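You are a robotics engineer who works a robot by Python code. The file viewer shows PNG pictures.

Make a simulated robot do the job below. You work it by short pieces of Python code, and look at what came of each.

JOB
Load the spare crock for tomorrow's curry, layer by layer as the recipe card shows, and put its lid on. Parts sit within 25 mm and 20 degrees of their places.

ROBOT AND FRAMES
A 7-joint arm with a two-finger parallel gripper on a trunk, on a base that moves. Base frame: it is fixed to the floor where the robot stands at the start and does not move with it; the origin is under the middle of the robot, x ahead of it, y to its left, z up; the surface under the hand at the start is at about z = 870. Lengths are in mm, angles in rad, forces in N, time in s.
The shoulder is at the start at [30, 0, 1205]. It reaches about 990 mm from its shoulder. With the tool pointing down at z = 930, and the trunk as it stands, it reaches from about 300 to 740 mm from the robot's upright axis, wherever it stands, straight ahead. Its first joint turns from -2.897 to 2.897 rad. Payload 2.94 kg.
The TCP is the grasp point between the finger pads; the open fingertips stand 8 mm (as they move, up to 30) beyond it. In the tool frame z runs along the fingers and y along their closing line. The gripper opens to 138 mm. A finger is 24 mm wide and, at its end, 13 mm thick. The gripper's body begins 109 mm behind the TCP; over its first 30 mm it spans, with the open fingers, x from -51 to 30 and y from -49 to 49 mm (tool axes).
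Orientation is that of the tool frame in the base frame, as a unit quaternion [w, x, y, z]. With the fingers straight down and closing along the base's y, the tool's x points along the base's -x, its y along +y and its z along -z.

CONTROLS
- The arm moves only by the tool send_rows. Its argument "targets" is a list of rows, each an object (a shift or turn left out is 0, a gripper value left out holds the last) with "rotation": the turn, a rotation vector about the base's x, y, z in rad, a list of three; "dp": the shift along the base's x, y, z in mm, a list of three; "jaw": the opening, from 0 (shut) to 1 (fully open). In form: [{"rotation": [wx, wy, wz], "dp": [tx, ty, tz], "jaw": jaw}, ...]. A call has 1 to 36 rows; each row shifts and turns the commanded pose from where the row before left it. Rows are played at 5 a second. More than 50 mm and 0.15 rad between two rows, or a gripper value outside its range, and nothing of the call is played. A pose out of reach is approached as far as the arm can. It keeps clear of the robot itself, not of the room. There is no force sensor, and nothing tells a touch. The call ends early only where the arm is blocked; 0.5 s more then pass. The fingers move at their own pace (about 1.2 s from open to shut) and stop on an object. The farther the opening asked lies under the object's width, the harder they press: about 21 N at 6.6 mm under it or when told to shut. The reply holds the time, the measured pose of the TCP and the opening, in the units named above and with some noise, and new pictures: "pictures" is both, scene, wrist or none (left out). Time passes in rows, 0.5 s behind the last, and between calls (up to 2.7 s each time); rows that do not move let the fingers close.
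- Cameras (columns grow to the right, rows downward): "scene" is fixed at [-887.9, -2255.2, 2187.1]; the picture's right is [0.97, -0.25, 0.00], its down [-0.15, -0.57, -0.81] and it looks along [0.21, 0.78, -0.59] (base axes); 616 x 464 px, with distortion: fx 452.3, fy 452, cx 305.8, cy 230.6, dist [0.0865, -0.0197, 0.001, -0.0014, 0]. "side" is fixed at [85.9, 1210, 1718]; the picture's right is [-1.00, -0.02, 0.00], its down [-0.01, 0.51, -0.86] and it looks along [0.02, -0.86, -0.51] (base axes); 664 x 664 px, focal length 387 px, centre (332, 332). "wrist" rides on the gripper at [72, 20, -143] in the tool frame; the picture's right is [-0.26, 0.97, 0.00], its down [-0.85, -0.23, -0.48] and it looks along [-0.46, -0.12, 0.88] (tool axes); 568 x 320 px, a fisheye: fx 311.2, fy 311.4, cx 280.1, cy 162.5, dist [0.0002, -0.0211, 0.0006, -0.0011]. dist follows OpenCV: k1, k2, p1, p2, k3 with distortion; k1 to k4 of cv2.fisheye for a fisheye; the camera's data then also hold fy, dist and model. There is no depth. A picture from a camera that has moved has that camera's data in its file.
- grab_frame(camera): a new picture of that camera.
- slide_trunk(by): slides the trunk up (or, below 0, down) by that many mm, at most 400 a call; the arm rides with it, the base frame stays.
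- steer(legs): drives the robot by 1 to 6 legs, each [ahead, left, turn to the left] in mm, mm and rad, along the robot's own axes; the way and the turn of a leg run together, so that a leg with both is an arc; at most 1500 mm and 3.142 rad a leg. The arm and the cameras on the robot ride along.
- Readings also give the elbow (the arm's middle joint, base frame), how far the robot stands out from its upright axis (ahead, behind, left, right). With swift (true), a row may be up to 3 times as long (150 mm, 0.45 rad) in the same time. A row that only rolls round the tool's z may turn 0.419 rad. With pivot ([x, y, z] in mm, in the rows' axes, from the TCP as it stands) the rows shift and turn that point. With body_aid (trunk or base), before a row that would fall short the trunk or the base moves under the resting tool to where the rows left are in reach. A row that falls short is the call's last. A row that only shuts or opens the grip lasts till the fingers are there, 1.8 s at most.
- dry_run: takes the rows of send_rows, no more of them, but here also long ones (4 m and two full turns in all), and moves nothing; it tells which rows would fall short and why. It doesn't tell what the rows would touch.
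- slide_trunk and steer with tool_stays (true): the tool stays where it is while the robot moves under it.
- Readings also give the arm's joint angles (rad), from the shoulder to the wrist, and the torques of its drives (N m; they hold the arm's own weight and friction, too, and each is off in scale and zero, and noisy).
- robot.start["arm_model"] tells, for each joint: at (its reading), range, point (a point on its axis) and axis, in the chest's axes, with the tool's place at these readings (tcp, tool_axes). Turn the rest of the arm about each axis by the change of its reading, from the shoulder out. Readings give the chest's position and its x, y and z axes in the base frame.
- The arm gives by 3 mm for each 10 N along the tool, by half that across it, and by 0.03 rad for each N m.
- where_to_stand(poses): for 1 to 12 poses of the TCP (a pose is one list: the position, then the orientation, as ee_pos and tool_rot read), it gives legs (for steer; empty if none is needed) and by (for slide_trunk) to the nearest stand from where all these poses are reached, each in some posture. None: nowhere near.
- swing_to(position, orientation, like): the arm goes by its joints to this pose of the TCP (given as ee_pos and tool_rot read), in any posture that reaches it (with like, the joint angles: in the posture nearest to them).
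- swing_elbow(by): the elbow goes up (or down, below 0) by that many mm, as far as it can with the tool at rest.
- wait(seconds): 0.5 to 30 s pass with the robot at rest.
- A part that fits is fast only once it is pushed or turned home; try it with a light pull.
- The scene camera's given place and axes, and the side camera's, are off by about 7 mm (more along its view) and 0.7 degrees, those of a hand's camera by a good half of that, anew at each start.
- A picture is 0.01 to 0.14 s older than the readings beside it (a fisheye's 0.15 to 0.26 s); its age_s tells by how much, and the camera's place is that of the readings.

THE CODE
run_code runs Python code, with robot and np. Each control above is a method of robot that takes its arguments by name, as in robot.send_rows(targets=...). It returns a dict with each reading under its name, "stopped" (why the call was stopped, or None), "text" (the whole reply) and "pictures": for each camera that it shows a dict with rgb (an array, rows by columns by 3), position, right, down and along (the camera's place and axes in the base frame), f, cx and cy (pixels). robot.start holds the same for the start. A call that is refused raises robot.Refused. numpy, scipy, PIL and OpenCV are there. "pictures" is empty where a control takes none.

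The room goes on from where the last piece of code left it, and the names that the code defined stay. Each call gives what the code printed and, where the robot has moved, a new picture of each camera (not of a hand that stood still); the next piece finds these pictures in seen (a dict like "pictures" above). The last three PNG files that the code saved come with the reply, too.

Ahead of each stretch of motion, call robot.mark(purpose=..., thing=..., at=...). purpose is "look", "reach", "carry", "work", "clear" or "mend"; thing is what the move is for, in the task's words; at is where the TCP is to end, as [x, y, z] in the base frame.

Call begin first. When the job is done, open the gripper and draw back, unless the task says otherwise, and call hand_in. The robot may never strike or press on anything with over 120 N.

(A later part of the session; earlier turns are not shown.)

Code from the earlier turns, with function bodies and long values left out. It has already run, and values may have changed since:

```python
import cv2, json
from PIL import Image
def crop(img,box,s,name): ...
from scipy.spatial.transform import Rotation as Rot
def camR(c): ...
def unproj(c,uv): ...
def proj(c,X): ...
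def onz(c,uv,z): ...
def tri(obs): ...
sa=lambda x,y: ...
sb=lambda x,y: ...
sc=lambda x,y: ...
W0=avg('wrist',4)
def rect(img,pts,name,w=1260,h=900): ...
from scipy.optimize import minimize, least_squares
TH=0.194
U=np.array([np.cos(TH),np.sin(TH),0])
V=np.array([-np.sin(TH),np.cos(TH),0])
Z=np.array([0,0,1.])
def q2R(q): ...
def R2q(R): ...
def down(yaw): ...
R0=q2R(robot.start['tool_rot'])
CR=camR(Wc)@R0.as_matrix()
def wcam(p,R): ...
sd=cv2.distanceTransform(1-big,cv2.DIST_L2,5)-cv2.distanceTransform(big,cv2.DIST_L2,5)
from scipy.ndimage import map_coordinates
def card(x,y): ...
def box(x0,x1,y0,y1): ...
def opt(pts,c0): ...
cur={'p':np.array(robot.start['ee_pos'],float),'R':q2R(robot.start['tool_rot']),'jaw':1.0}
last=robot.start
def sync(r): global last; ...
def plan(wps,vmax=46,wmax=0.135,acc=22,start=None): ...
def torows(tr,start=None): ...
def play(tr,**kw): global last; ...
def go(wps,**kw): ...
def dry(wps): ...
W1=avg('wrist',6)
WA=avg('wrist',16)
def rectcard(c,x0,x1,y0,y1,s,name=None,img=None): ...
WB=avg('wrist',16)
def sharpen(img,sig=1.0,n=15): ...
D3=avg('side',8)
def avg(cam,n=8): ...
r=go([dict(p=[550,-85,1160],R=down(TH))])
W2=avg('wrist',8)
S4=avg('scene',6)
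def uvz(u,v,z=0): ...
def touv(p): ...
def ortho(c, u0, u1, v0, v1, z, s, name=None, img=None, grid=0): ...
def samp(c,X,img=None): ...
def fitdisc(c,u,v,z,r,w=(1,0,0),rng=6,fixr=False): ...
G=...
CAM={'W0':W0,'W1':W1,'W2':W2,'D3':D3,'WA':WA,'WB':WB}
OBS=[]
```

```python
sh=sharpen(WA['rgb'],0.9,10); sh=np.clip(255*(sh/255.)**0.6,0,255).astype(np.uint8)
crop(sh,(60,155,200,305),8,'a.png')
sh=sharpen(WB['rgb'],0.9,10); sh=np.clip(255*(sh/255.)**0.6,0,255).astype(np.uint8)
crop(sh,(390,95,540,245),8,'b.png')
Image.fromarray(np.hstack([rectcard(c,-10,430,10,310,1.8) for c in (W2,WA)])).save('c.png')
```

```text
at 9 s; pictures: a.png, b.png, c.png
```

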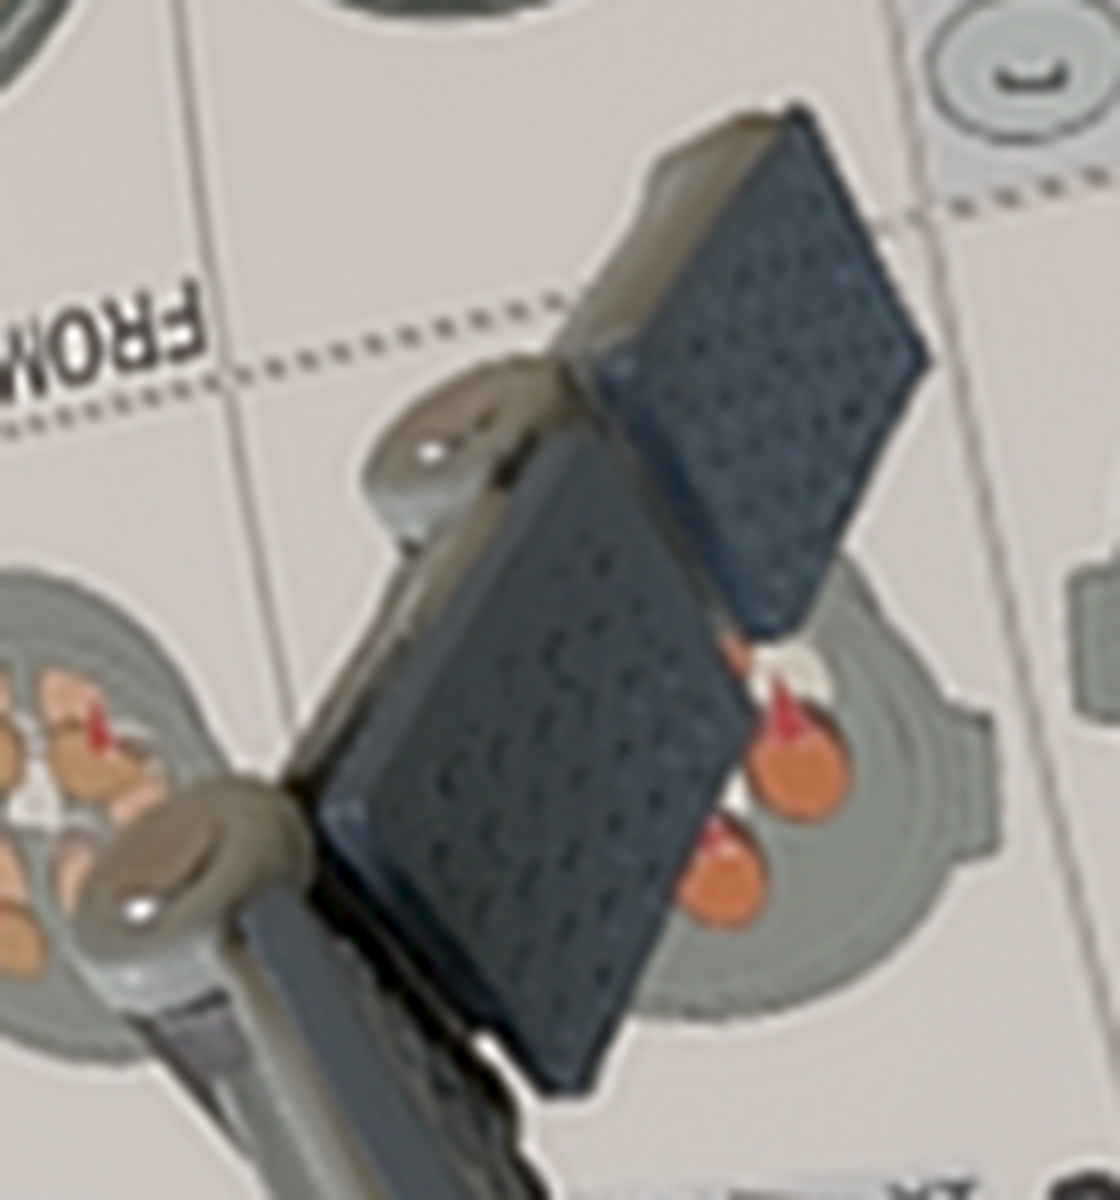

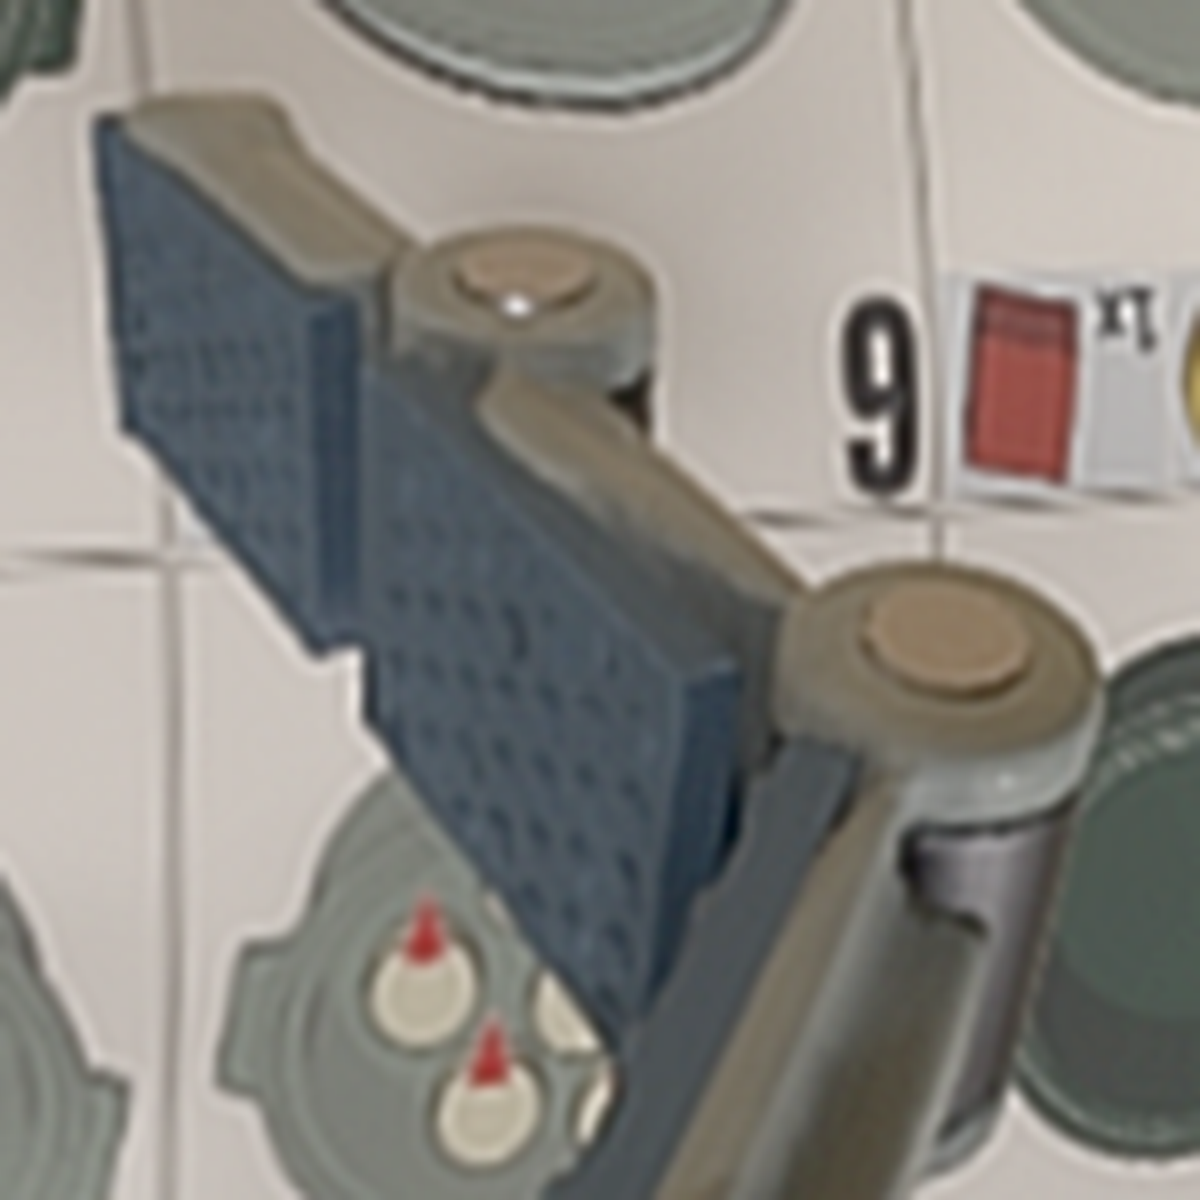

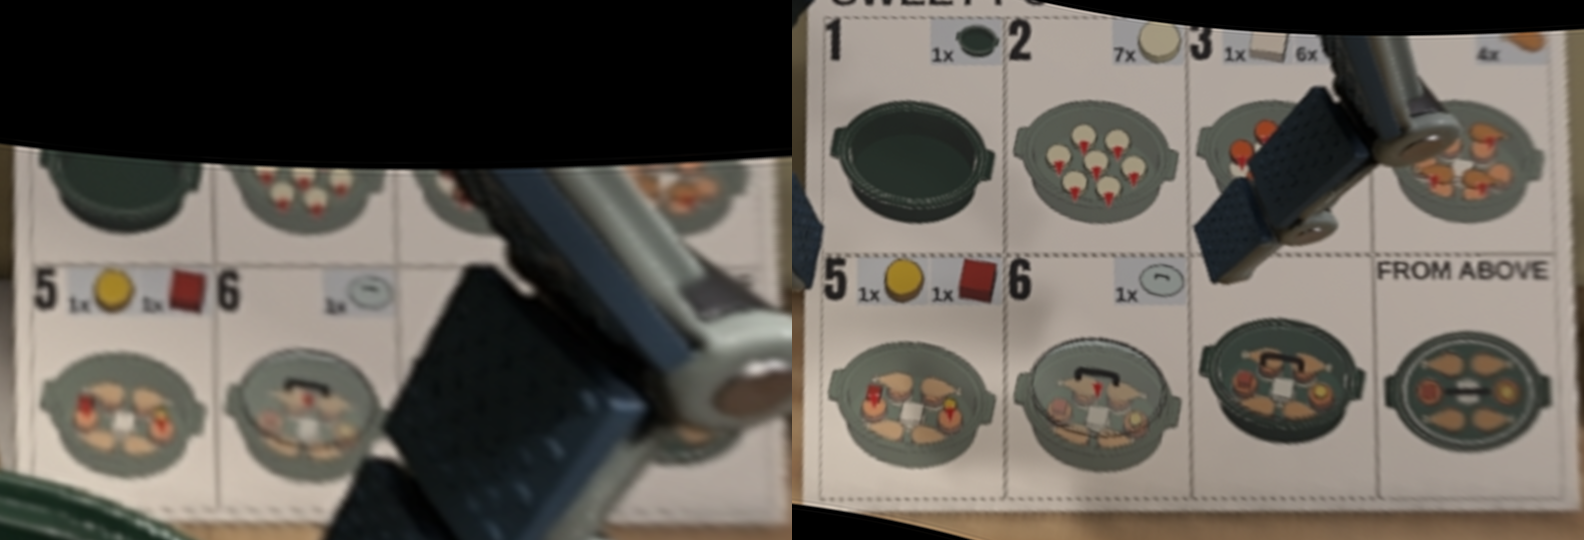

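```python
OBS=[]
for cn_,g in G.items():
    for k,(u,v) in g.items():
        r0={'o':28,'s':25.5,'g':14.5}[k[0]]
        f=fitdisc(CAM[cn_],u,v,882,r0,w=(1,0,0) if k[0]=='o' else (1,0,-1),rng=4)
        OBS.append((cn_,k,proj(CAM[cn_],uvz(f[0],f[1],882))[0],0.3 if cn_[0]=='W' else 0.35))
feats={'c1':(52.2,165.6),'c2':(93.3,165.6),'c3':(116.7,165.6),'c4':(195.6,165.6),'c5':(56.7,239),'c6':(159.4,232),'c7':(262,224),'c8':(365.6,227),'c9':(159,101.7),'c10':(361,160)}
for k,(x,y) in feats.items():
    h=14 if k in('c1','c2','c3','c4') else 24
    T=rectcard(WA,x-h,x+h,y-h,y+h,4); OBS.append(('WA',k,proj(WA,card(x,y))[0],0.3))
    for n in('WB','W2','W1'):
        I=rectcard(CAM[n],x-h-14,x+h+14,y-h-14,y+h+14,4)
        m=cv2.matchTemplate(I,T,cv2.TM_CCOEFF_NORMED); _,mx,_,l=cv2.minMaxLoc(m)
        if mx>0.88:
            d=np.array(l)/4-14; print(k,n,round(mx,2),d); OBS.append((n,k,proj(CAM[n],card(x+d[0],y+d[1]))[0],0.3))
pa=lambda x,y:(60+x/8-.5,155+y/8-.5); pb=lambda x,y:(390+x/8-.5,95+y/8-.5)
# pad corners: (sx,sy,level,pixel)
PADS=[(1,-1,0,pa(803,98)),(-1,-1,0,pa(935,360)),(1,1,0,pb(93,117)),(-1,1,0,pb(120,428)),(1,-1,1,pa(628,378)),(-1,-1,1,pa(787,640)),(1,1,1,pb(312,318)),(-1,1,1,pb(315,660)),(1,-1,2,pa(352,822)),(-1,-1,2,pa(585,1100)),(1,1,2,pb(684,692))]
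CTm=np.array([73.,19.6,-143.3])
def corr(c,x,wrist=True,dv=None):
    c=dict(c); M=camR(c)
    c['position']=np.array(c['position'])+x[:3]@M; M=Rot.from_rotvec(x[3:6]).as_matrix()@M
    if dv is not None: c['position']=c['position']+dv[:3]; M=M@Rot.from_rotvec(dv[3:]).as_matrix().T
    c.update(right=M[0],down=M[1],along=M[2]); return c
TC=wcam([0,0,0],Rot.identity()); TC['position']=CTm
def bundle(OBS,init,show=True):
    names=sorted({o[1] for o in OBS}); wv=sorted({o[0] for o in OBS if o[0][0]=='W'})
    x0=np.r_[np.zeros(12),12,8,-18,-52,np.zeros(6*len(wv)),np.concatenate([init[n] for n in names])]
    def unpack(x):
        cams={n:corr(CAM[n],x[:6],dv=x[16+6*i:22+6*i]) for i,n in enumerate(wv)}; cams['D3']=corr(D3,x[6:12])
        return cams,dict(zip(names,x[16+6*len(wv):].reshape(-1,3)))
    by={n:[o for o in OBS if o[0]==n] for n in wv+['D3']}
    def res(x):
        cams,X=unpack(x); r=[x[:3]/2.5,x[3:6]/0.005,x[6:9]/6,x[9:12]/0.01,[(x[12]-12)/0.7,(x[13]-8)/1.0]]
        dv=x[16:16+6*len(wv)].reshape(-1,6); r+=[dv[:,:3].ravel()/0.5,dv[:,3:].ravel()/0.0012]
        for n,os_ in by.items():
            r.append(((proj(cams[n],[X[o[1]] for o in os_])-np.array([o[2] for o in os_]))/np.array([o[3] for o in os_])[:,None]).ravel())
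        r.append(((proj(corr(TC,x[:6]),[[sx*x[12],sy*69,x[13+l]] for sx,sy,l,_ in PADS])-np.array([p[3] for p in PADS]))/1.2).ravel())
        for t in 'os':
            z=np.array([X[n][2] for n in names if n[0]==t and n[1].isdigit()]); r.append((z-z.mean())/0.3)
        return np.concatenate(r)
    f=least_squares(res,x0,loss='soft_l1',x_scale='jac'); cams,X=unpack(f.x)
    if show:
        sdv=np.sqrt(np.diag(np.linalg.inv(f.jac.T@f.jac)))
        print('cost',f.cost,len(f.fun)); print('wrist',f.x[:3],np.round(f.x[3:6],4).tolist(),sdv[:3],'side',f.x[6:9],np.round(f.x[9:12],4).tolist(),'pads',f.x[12:16])
        print('pad res',(proj(corr(TC,f.x[:6]),[[sx*f.x[12],sy*69,f.x[13+l]] for sx,sy,l,_ in PADS])-np.array([p[3] for p in PADS])).ravel())
        for i,n in enumerate(names):
            if n[0]!='c': print(n,touv(X[n]),sdv[16+6*len(wv)+3*i:][:3])
    return f.x,cams,X
init={k:card(*v)[0] for k,v in feats.items()}
for g in G.values():
    for k,(u,v) in g.items(): init.setdefault(k,uvz(u,v,888))
xb,CC,X=bundle(OBS,init)
```

```text
c1 WB 0.97 [-2.8 -3.2]
c1 W2 0.96 [1.  5.5]
c1 W1 0.94 [8.8 4.5]
c2 WB 0.97 [-2.8 -3.2]
c2 W2 0.96 [1.  5.8]
c2 W1 0.94 [8.5 4.8]
c3 WB 0.96 [-2.8 -3.2]
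c3 W2 0.93 [0.5 6. ]
c3 W1 0.9 [8.2 5. ]
c5 WB 0.92 [-3.8 -3.2]
c5 W2 0.89 [2.5 5.8]
c6 WB 0.95 [-3.8 -3.5]
c6 W2 0.92 [1.2 6.5]
c6 W1 0.89 [9.8 5.5]
c7 WB 0.95 [-3.5 -3.8]
c8 WB 0.97 [-3.5 -4.2]
c10 WB 0.95 [-2.5 -3.8]
cost 23.129462398183662 221
wrist [-0.2 -1.5  0.2] [0.0029, 0.0004, 0.0105] [0.4 1.  1.5] side [-0.1 -1.4  2.5] [-0.005, 0.0004, 0.004] pads [ 11.5   6.3 -27.7 -67.6]
pad res [-0.1 -0.6 -1.  -1.4  0.6 -0.6  0.6 -1.4 -0.1 -1.8  0.2  0.4 -0.5  0.2
  0.   1.3  0.9 -0.6  0.4  1.4 -1.7  2.3]
g [716.2  34.4 884.9] [1.8 1.  2.8]
o1 [478.8  34.1 891.5] [1.1 0.9 2.4]
o2 [475.2 118.8 891.5] [1.2 0.9 2.4]
o3 [476.7 199.3 891.5] [1.2 1.1 2.4]
o4 [484.1 274.9 891.5] [1.3 1.3 2.4]
o5 [555.  115.5 891.5] [1.2 0.9 2.4]
o6 [559.  193.8 891.5] [1.3 1.1 2.4]
o7 [564.9 276.6 891.5] [1.4 1.3 2.4]
s1 [560.   39.3 895.4] [1.1 0.8 2.3]
s2 [634.   36.4 895.4] [1.3 0.8 2.3]
s3 [633.9 113.8 895.4] [1.3 1.  2.3]
s4 [634.7 191.1 895.4] [1.4 1.1 2.3]
s5 [643.5 273.2 895.3] [1.5 1.4 2.3]
s6 [718.6 270.9 895.3] [1.7 1.4 2.3]
at 9 s; pictures: none, as the robot has not moved
```

```python
def gam(c,g=0.6,s=8):
    sh=sharpen(c['rgb'],0.9,s) if s else c['rgb']; return np.clip(255*(sh/255.)**g,0,255).astype(np.uint8)
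Image.fromarray(np.vstack([ortho(CC[n],420,700,-400,-30,988,2.6,grid=50,img=gam(CC[n])) for n in ('W2','W1')])).save('a.png')
Image.fromarray(np.vstack([ortho(CC[n],420,700,-400,-30,988,2.6,grid=50,img=gam(CC[n],s=0)) for n in ('W0','D3')])).save('b.png')
Image.fromarray(np.vstack([ortho(CC[n],420,700,-400,-30,878,2.6,grid=50,img=gam(CC[n])) for n in ('W2','W1')])).save('c.png')
```

```text
at 9 s; pictures: a.png, b.png, c.png
```

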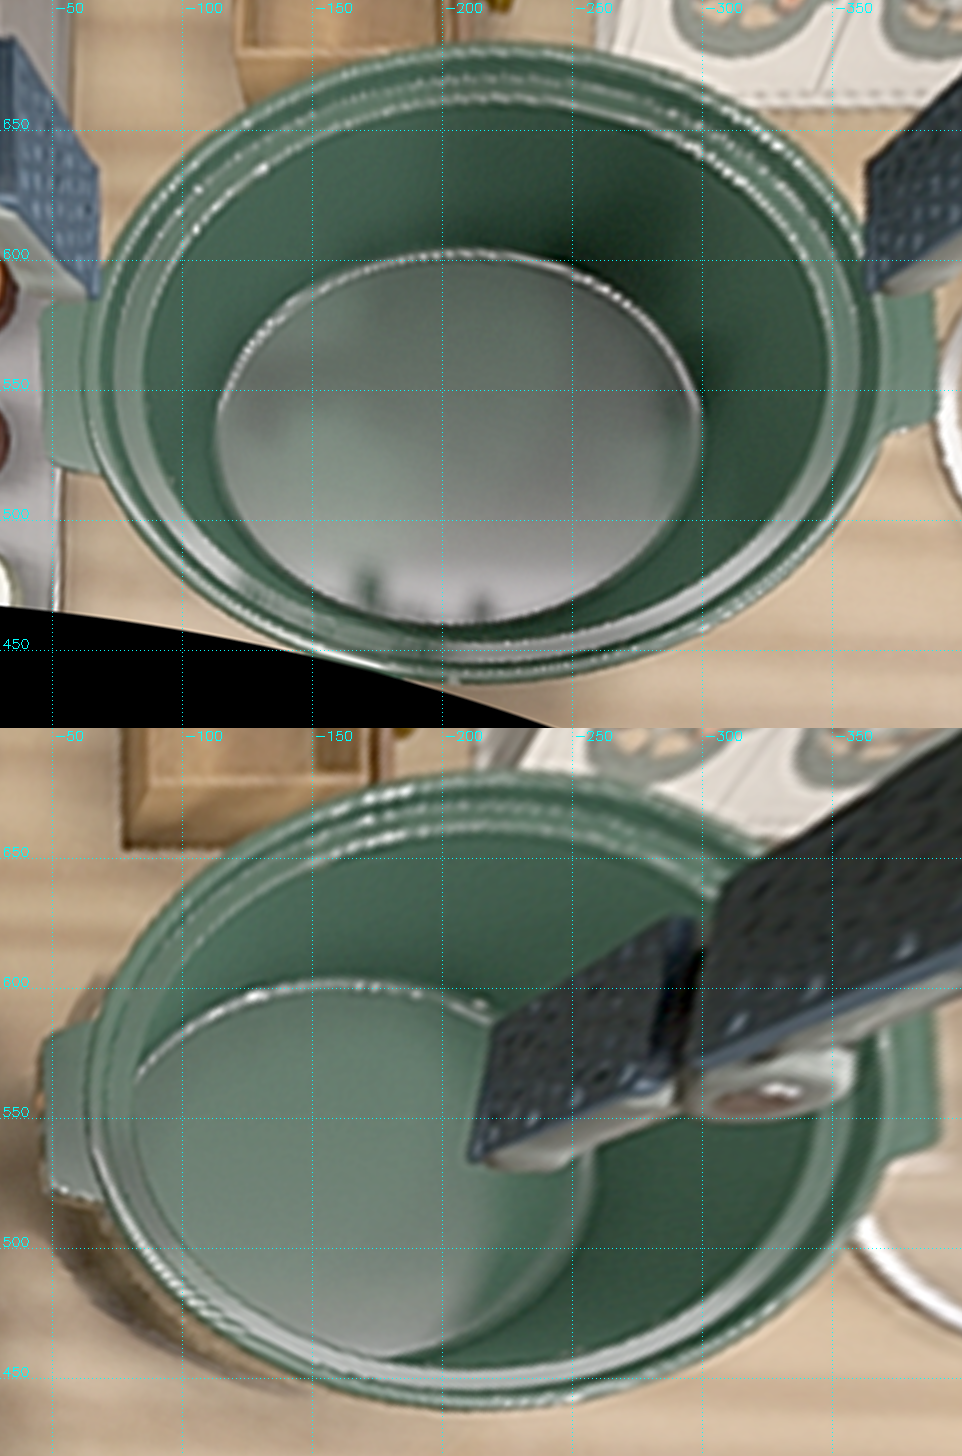

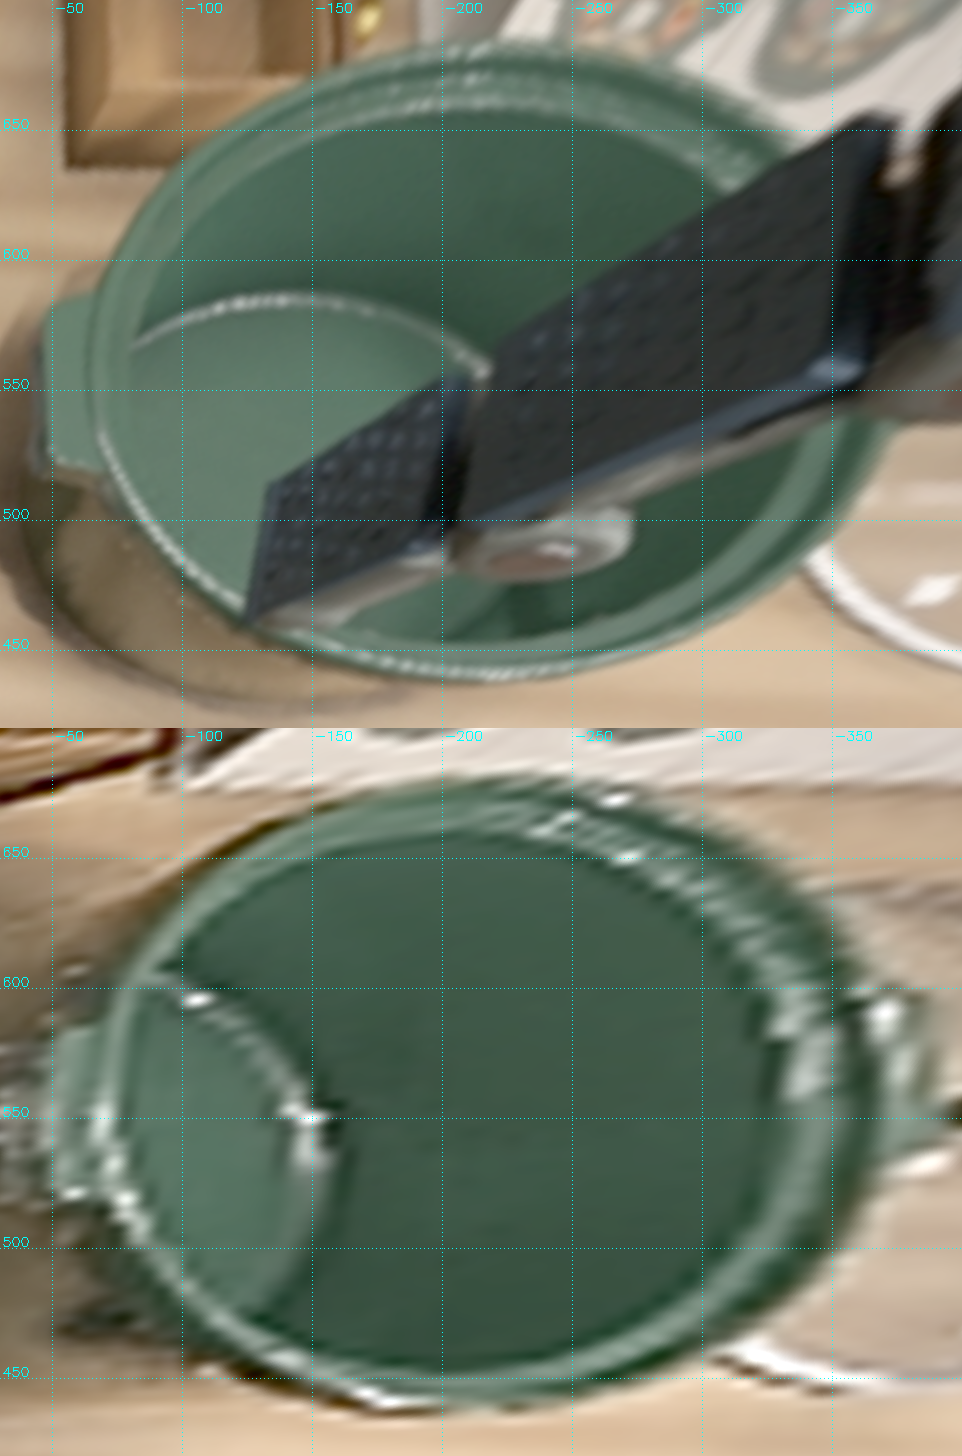

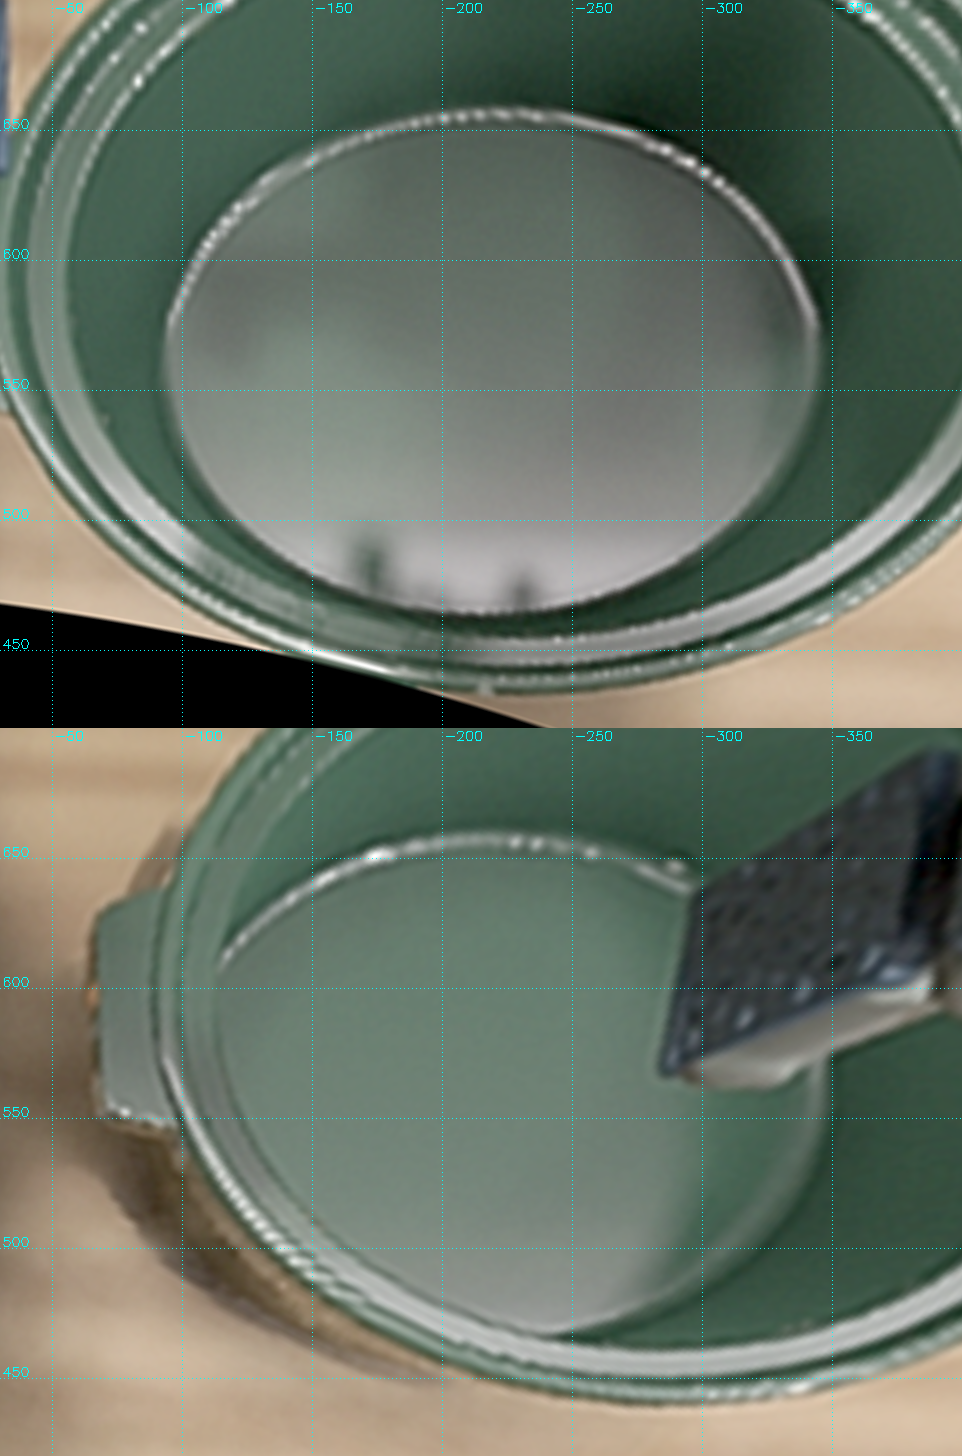

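```python
from scipy.ndimage import gaussian_filter1d
def ell(x,an,dr=0):
    u0,v0,z,a,b,t=x; A=(a+dr)*np.cos(an); B=(b+dr)*np.sin(an)
    return uvz(u0+B*np.cos(t)-A*np.sin(t),v0+A*np.cos(t)+B*np.sin(t),np.full(np.shape(A),z))
def edgepts(c,x,fn,rng=5,mode='fall',thr=0.3):
    an=np.linspace(0,2*np.pi,180,endpoint=False); dr=np.arange(-rng,rng+.01,.25)
    Xs=ell(x,an[:,None],dr[None,:]); I=fn(samp(c,Xs))
    g=-gaussian_filter1d(I,3,axis=1,order=1,mode='nearest') if mode=='fall' else -gaussian_filter1d(I,3,axis=1,order=2,mode='nearest')
    ok=~np.isnan(g).any(1); g=np.nan_to_num(g); k=g.argmax(1); st=g.max(1)
    ok&=(k>1)&(k<len(dr)-2)&(st>thr*np.percentile(st[ok],70))
    uv=proj(c,Xs[np.arange(180),k])
    if c.get('model')=='fisheye': ok&=map_coordinates(sd,[uv[:,1]+300,uv[:,0]+300],order=1,mode='nearest')>3
    return uv[ok]
def ellres(x,c,uv):
    q=touv(onz(c,uv,x[2])); du=q[:,0]-x[0]; dv=q[:,1]-x[1]; t=x[5]
    A=dv*np.cos(t)-du*np.sin(t); B=du*np.cos(t)+dv*np.sin(t); rr=np.hypot(A/x[3],B/x[4]); return (rr-1)*np.hypot(A,B)/rr
def fitell(cams,x,fn,**kw):
    for it in range(3):
        E=[(c,edgepts(c,x,fn,**kw)) for c in cams]
        f=least_squares(lambda y:np.concatenate([ellres(y,c,uv) for c,uv in E]),x,loss='cauchy',f_scale=0.7); x=f.x
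    print(np.round(x,3).tolist(),len(f.fun),np.median(np.abs(f.fun))); return x
grn=lambda I:(I[...,1]-I[...,0])/(I.sum(-1)+30)*100
rim=fitell([CC[n] for n in('W0','W1','W2')],[561,-218,988,155,123,0.03],grn)
rim2=fitell([CC[n] for n in('W0','W1','W2','D3')],rim,grn)
inner=fitell([CC[n] for n in('W0','W1','W2')],[561,-218,981,134,102,0.03],lambda I:-np.log(I.sum(-1)+10),rng=4)
flo=fitell([CC[n] for n in('W0','W1','W2')],[561,-219,880,126,96,0.03],lambda I:I.sum(-1),mode='ridge',rng=4)
def overlay(c,curves,box,s,name=None,img=None):
    im=Image.fromarray(c['rgb'] if img is None else img).crop(box); im=np.array(im.resize((int(im.width*s),int(im.height*s)),Image.BICUBIC))
    for Xs,col in curves:
        for p in (proj(c,Xs)+.5-np.array(box[:2]))*s: cv2.circle(im,(int(round(p[0]*4)),int(round(p[1]*4))),4,col,-1,cv2.LINE_AA,2)
    if name: Image.fromarray(im).save(name)
    return im
an=np.linspace(0,2*np.pi,40)
def circ(p,r,z=None): return np.c_[p[0]+r*np.cos(an),p[1]+r*np.sin(an),np.full(40,p[2] if z is None else z)]
cv=[]
for n in X:
    if n[0] in'osg':
        r={'o':27.1,'s':24.8,'g':14}[n[0]]; cv+=[(circ(X[n],r),(0,0,255)),(circ(X[n],r,875),(0,255,0))]
overlay(CC['W2'],cv,(410,0,568,160),8,'a.png',img=gam(W2,1));
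overlay(CC['D3'],cv,(120,365,250,455),10,'b.png');
print(touv(tri([(CC['D3'],sb(345,790)),(CC['W0'],sc(862,612))])[0]))
```

```text
[560.587, -218.37, 987.371, 156.765, 122.9, 0.052] 405 0.5079457018679678
[562.759, -221.815, 981.82, 156.664, 124.756, 0.043] 594 1.3442419874712335
[559.088, -217.773, 980.521, 134.86, 105.62, 0.057] 431 0.28484003639999506
[560.909, -217.905, 880.382, 122.491, 94.803, 0.044] 329 0.6560867217899384
[785.6  33.8 888.4]
at 9 s; pictures: a.png, b.png
```

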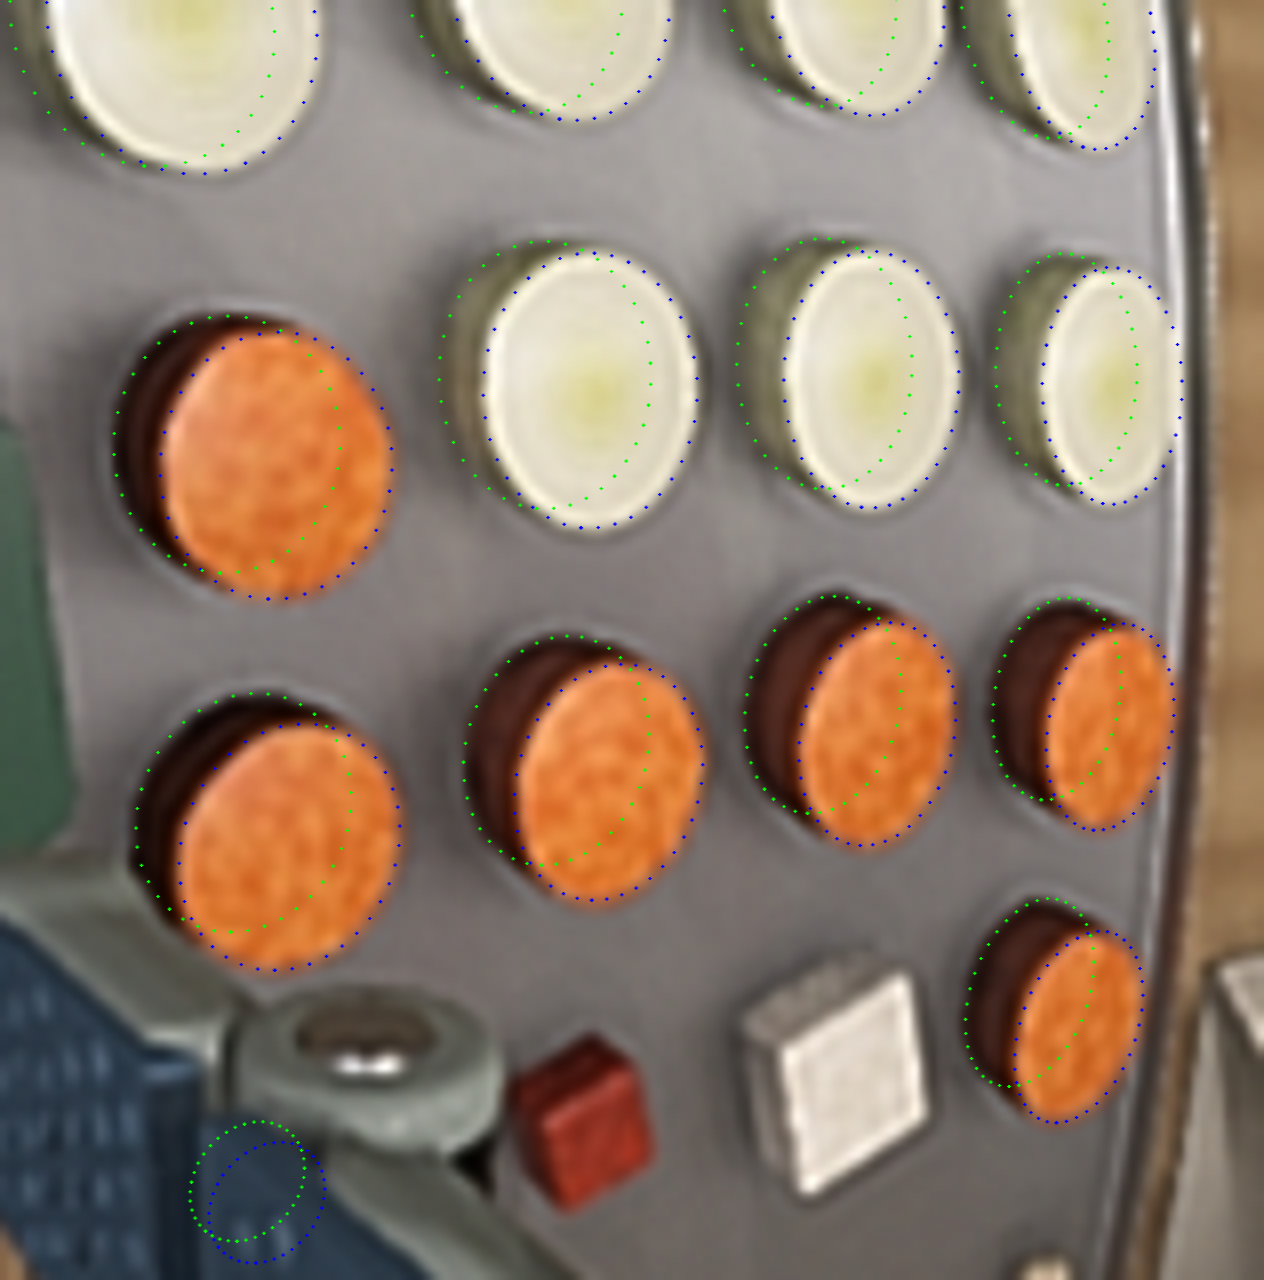

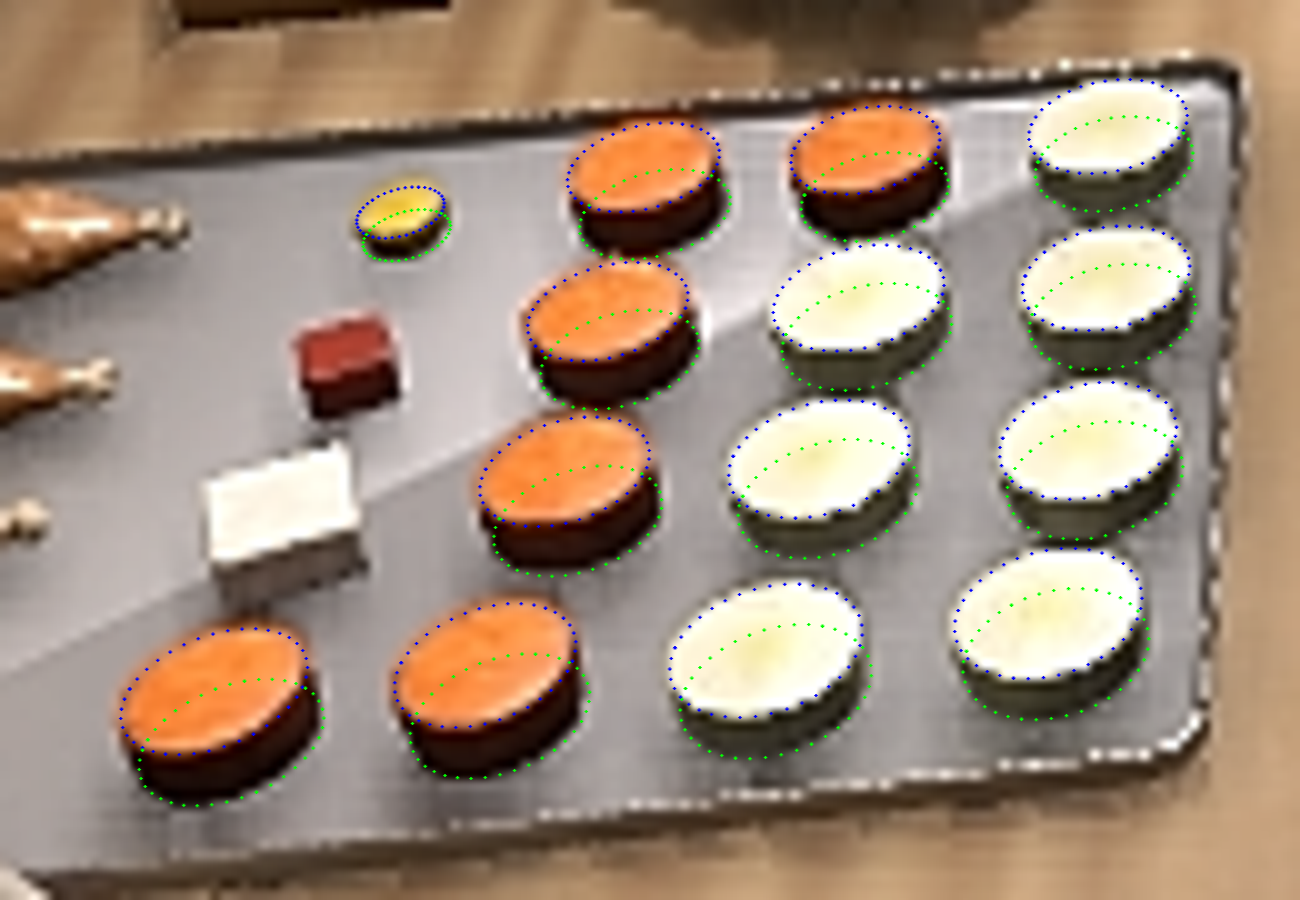

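```python
Image.fromarray(np.vstack([ortho(CC[n],420,610,-30,340,884,3.6,grid=25,img=gam(CC[n],1,8 if n!='D3' else 0)) for n in ('W0','D3')])).save('a.png')
CY=TH+0.042; CA=np.array([-np.sin(CY),np.cos(CY),0]); CB=np.array([np.cos(CY),np.sin(CY),0]); C0=uvz(560.5,-218.2,0)
def ck(a,b,z=0): return C0+a*CA+b*CB+z*Z
def tock(p): d=np.array(p)-C0; return np.stack([d@CA,d@CB,d[...,2]],-1)
def wallclear(P_):
    q=tock(P_); t=np.clip((q[:,2]-880)/100,0,1); a=124+10.5*t; b=95.3+9.7*t
    f=np.hypot(q[:,0]/a,q[:,1]/b); g=np.hypot(q[:,0]/a**2,q[:,1]/b**2)/f
    return np.where(q[:,2]<995,(1-f)/g,99)
def fingers(w):
    # points in the tool frame, z measured from the fingertips (0) backwards (<0)
    P_=[]
    for s in(-1,1):
        for x in np.linspace(-12,12,7):
            for y in(0,6,13):
                for z in (0,-12,-25): P_.append([x,s*(w/2+y),z])
        for x in(-15,15): P_+=[[x,s*(w/2+20),-38],[x,s*(w/2+23),-82],[x,s*(w/2+15),-100]]
    return np.array(P_,float)
def clear(tip,R,w,obs,wall=True):
    P_=tip+R.apply(fingers(w)); m=wallclear(P_).min() if wall else 99
    for p,r in obs:
        k=P_[:,2]<p[2]+2
        if k.any(): m=min(m,(np.hypot(*(P_[k,:2]-p[:2]).T)-r).min())
    return m
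ST={'FR':(-39,52),'NR':(-39,-52),'FL':(39,52),'NL':(39,-52),'R':(-80,0),'L':(80,0),'C':(0,0)}
for order in (['C','FR','FL','NR','NL','R','L'],['FR','FL','NR','NL','R','L','C']):
    obs=[]
    for k in order:
        p=ck(*ST[k],884); ys=np.arange(-90,91,5); cl=np.array([clear(p,down(CY+np.radians(y)),62,obs) for y in ys])
        print(k,{int(y):round(c) for y,c in zip(ys,cl) if c>min(cl.max()-3,6) and c>2}); obs.append((ck(*ST[k],896),27))
```

```text
C {-90: 48, -85: 47, -80: 46, -75: 46, -70: 46, -65: 47, -60: 47, -55: 48, -50: 49, -45: 50, -40: 52, -35: 54, -30: 56, -25: 58, -20: 60, -15: 63, -10: 66, -5: 68, 0: 71, 5: 68, 10: 66, 15: 63, 20: 60, 25: 58, 30: 56, 35: 54, 40: 52, 45: 50, 50: 49, 55: 48, 60: 47, 65: 47, 70: 46, 75: 46, 80: 46, 85: 47, 90: 48}
FR {-30: 9, -25: 12, -20: 15, -15: 12, -10: 9}
FL {5: 6, 10: 6, 25: 7, 30: 9}
NR {10: 9, 15: 12, 20: 15, 25: 12, 30: 9}
NL {-30: 9, -25: 7, -10: 6, -5: 6}
R {-90: 3, 90: 3}
L {-90: 3, 90: 3}
FR {-30: 9, -25: 12, -20: 15, -15: 12, -10: 9}
FL {5: 6, 10: 6, 25: 7, 30: 9}
NR {10: 9, 15: 12, 20: 15, 25: 12, 30: 9}
NL {-30: 9, -25: 7, -10: 6, -5: 6}
R {-90: 3, 90: 3}
L {-90: 3, 90: 3}
C {-5: 9, 0: 9, 5: 9}
at 9 s; pictures: a.png
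```

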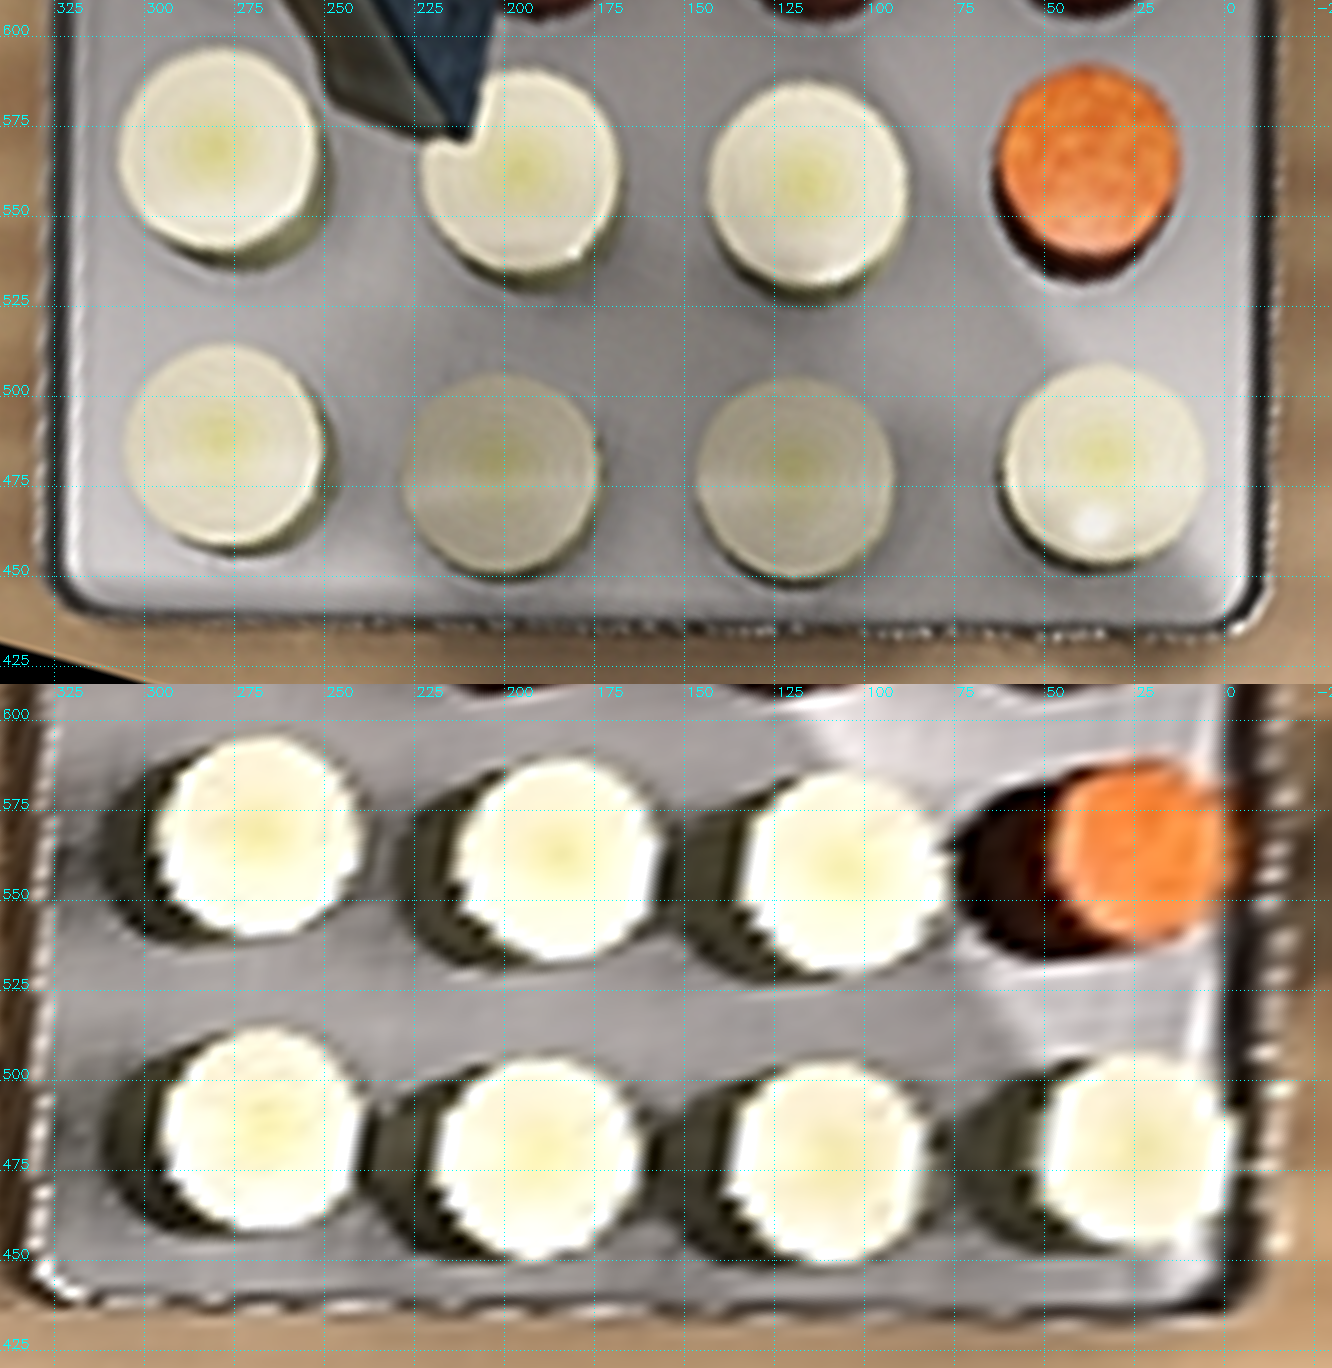

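```python
for order in (['R','L','C','FR','NR','FL','NL'],['R','L','FR','NR','FL','NL','C']):
    obs=[]
    for k in order:
        p=ck(*ST[k],884); ys=np.arange(-90,91,5); cl=np.array([clear(p,down(CY+np.radians(y)),62,obs) for y in ys])
        print(k,{int(y):round(c) for y,c in zip(ys,cl) if c>min(cl.max()-3,6) and c>2}); obs.append((ck(*ST[k],896),27))
RAD={'o':27,'s':25,'g':14,'b':30,'r':19}
X['b']=uvz(721,190,896); X['r']=uvz(718,114,896)
ON=set(n for n in X if n[0] in 'osgbr')
def trayclear(n,yaw,w,present,z=879):
    p=np.r_[X[n][:2],z]; R=down(CY+np.radians(yaw))
    m=clear(p,R,w,[(X[k],RAD[k[0]]) for k in present if k!=n],wall=False)
    q=touv(p+R.apply(fingers(w))); q=q[q[:,2]<886]
    return min(m,(q[:,0]-(439+q[:,1]*0.012)).min(),(q[:,1]+6).min(),(320-q[:,1]).min())
for n in ['o1','o2','o3','o4','o5','o6','o7']:
    print(n,{y:round(trayclear(n,y,68,ON)) for y in range(-90,90,10)})
```

```text
R {-90: 12, -85: 9, -80: 7, 80: 7, 85: 9, 90: 12}
L {-90: 12, -85: 9, -80: 7, 80: 7, 85: 9, 90: 12}
C {-90: 48, -85: 45, -80: 42, -75: 39, -70: 36, -65: 34, -60: 30, -55: 27, -50: 23, -45: 19, -40: 16, -35: 13, -30: 11, -25: 9, -20: 8, -15: 7, -10: 8, -5: 9, 0: 9, 5: 9, 10: 8, 15: 7, 20: 8, 25: 9, 30: 11, 35: 13, 40: 16, 45: 19, 50: 23, 55: 27, 60: 30, 65: 34, 70: 36, 75: 39, 80: 42, 85: 45, 90: 48}
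FR {-10: 6, -5: 6, 0: 3}
NR {0: 3, 5: 6, 10: 6}
FL {0: 3, 5: 6, 10: 6}
NL {-10: 6, -5: 6, 0: 3}
R {-90: 12, -85: 9, -80: 7, 80: 7, 85: 9, 90: 12}
L {-90: 12, -85: 9, -80: 7, 80: 7, 85: 9, 90: 12}
FR {-10: 6, -5: 6, 0: 3}
NR {0: 3, 5: 6, 10: 6}
FL {0: 3, 5: 6, 10: 6}
NL {-10: 6, -5: 6, 0: 3}
C {-5: 9, 0: 9, 5: 9}
o1 {-90: -8, -80: -9, -70: -9, -60: -7, -50: -3, -40: -4, -30: -7, -20: -8, -10: -8, 0: -7, 10: -8, 20: -8, 30: -6, 40: -3, 50: -5, 60: -8, 70: -9, 80: -9}
o2 {-90: -13, -80: -14, -70: -13, -60: -11, -50: -8, -40: -3, -30: 3, -20: 5, -10: 6, 0: 6, 10: 5, 20: 5, 30: -1, 40: -6, 50: -10, 60: -13, 70: -14, 80: -13}
o3 {-90: -12, -80: -13, -70: -13, -60: -11, -50: -7, -40: -3, -30: 2, -20: 1, -10: 2, 0: 1, 10: 1, 20: 4, 30: 0, 40: -6, 50: -9, 60: -12, 70: -13, 80: -13}
o4 {-90: -6, -80: -7, -70: -6, -60: -4, -50: -1, -40: 1, -30: -2, -20: -3, -10: -3, 0: -2, 10: -3, 20: -3, 30: -1, 40: 1, 50: -3, 60: -6, 70: -7, 80: -6}
o5 {-90: 6, -80: 4, -70: 6, -60: 11, -50: 17, -40: 10, -30: 5, -20: 3, -10: 3, 0: 4, 10: 3, 20: 3, 30: 7, 40: 13, 50: 12, 60: 7, 70: 4, 80: 6}
o6 {-90: 4, -80: 2, -70: 4, -60: 10, -50: 17, -40: 10, -30: 5, -20: 3, -10: 4, 0: 4, 10: 3, 20: 5, 30: 10, 40: 17, 50: 10, 60: 5, 70: 2, 80: 3}
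o7 {-90: 6, -80: 5, -70: 6, -60: 8, -50: 3, -40: -1, -30: -4, -20: -5, -10: -5, 0: -4, 10: -5, 20: -5, 30: -3, 40: 1, 50: 5, 60: 7, 70: 5, 80: 6}
at 9 s; pictures: none, as the robot has not moved
```

```python
def Y(d): return down(CY+np.radians(d))
def at(p,z): return np.r_[np.array(p)[:2],z]
J=lambda w:w/138.
fl=lambda p:[round(float(x),1) for x in p]
robot.mark(purpose='reach',thing='onion slice',at=fl(at(X['o5'],907)))
r=go([dict(p=at(X['o5'],1075)-V*25,R=Y(42),jaw=J(70),r=110),dict(p=at(X['o5'],965),R=Y(45),jaw=J(68))])
W3=avg('wrist',6); print(r['text'])
CAM['W3']=W3
c=corr(W3,xb[:6])
cv=[(circ(X[n],RAD[n[0]]),(0,0,255)) for n in X if n[0] in'osg']
overlay(c,cv,(0,0,568,320),2.7,'a.png',img=gam(W3,0.7));
D5=avg('side',6); crop(D5['rgb'],(160,300,250,430),9,'b.png')
```

```text
t 12.0 rows 11 pos [522.5, 220.2, 965.6] err [ 0.2 -0.1  0.6] rot [0.001, 0.003, -0.002] w 68.5 stop None
clock: 12.0
ee_pos: [522.5, 220.2, 965.6]
tool_rot: [-0.001, -0.488, 0.873, 0.001]
grip_width: 68.5
joint angles: [-0.211, 0.705, 0.555, 1.778, -0.49, 0.799, -0.01]
joint torques: [0.46, -16.55, 3.41, -4.88, 0.07, 0.07, -0.05]
elbow: [366.2, 0.8, 1463.4]
joints allow a turn about the tool's z of: [4.189, -3.491]
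trunk travel left (down, up): [-425.0, 29.0]
robot x, y, heading: [90.2, -71.5, 0.001]
stands out: [490.0, 283.0, 346.0, 283.0]
chest position: [88.2, -71.4, 1203.7]
chest axes: [[1.0, -0.0001, -0.0001], [0.0001, 1.0, -0.0001], [0.0001, 0.0001, 1.0]]
at 12 s; pictures: scene, wrist, side, a.png, b.png
```

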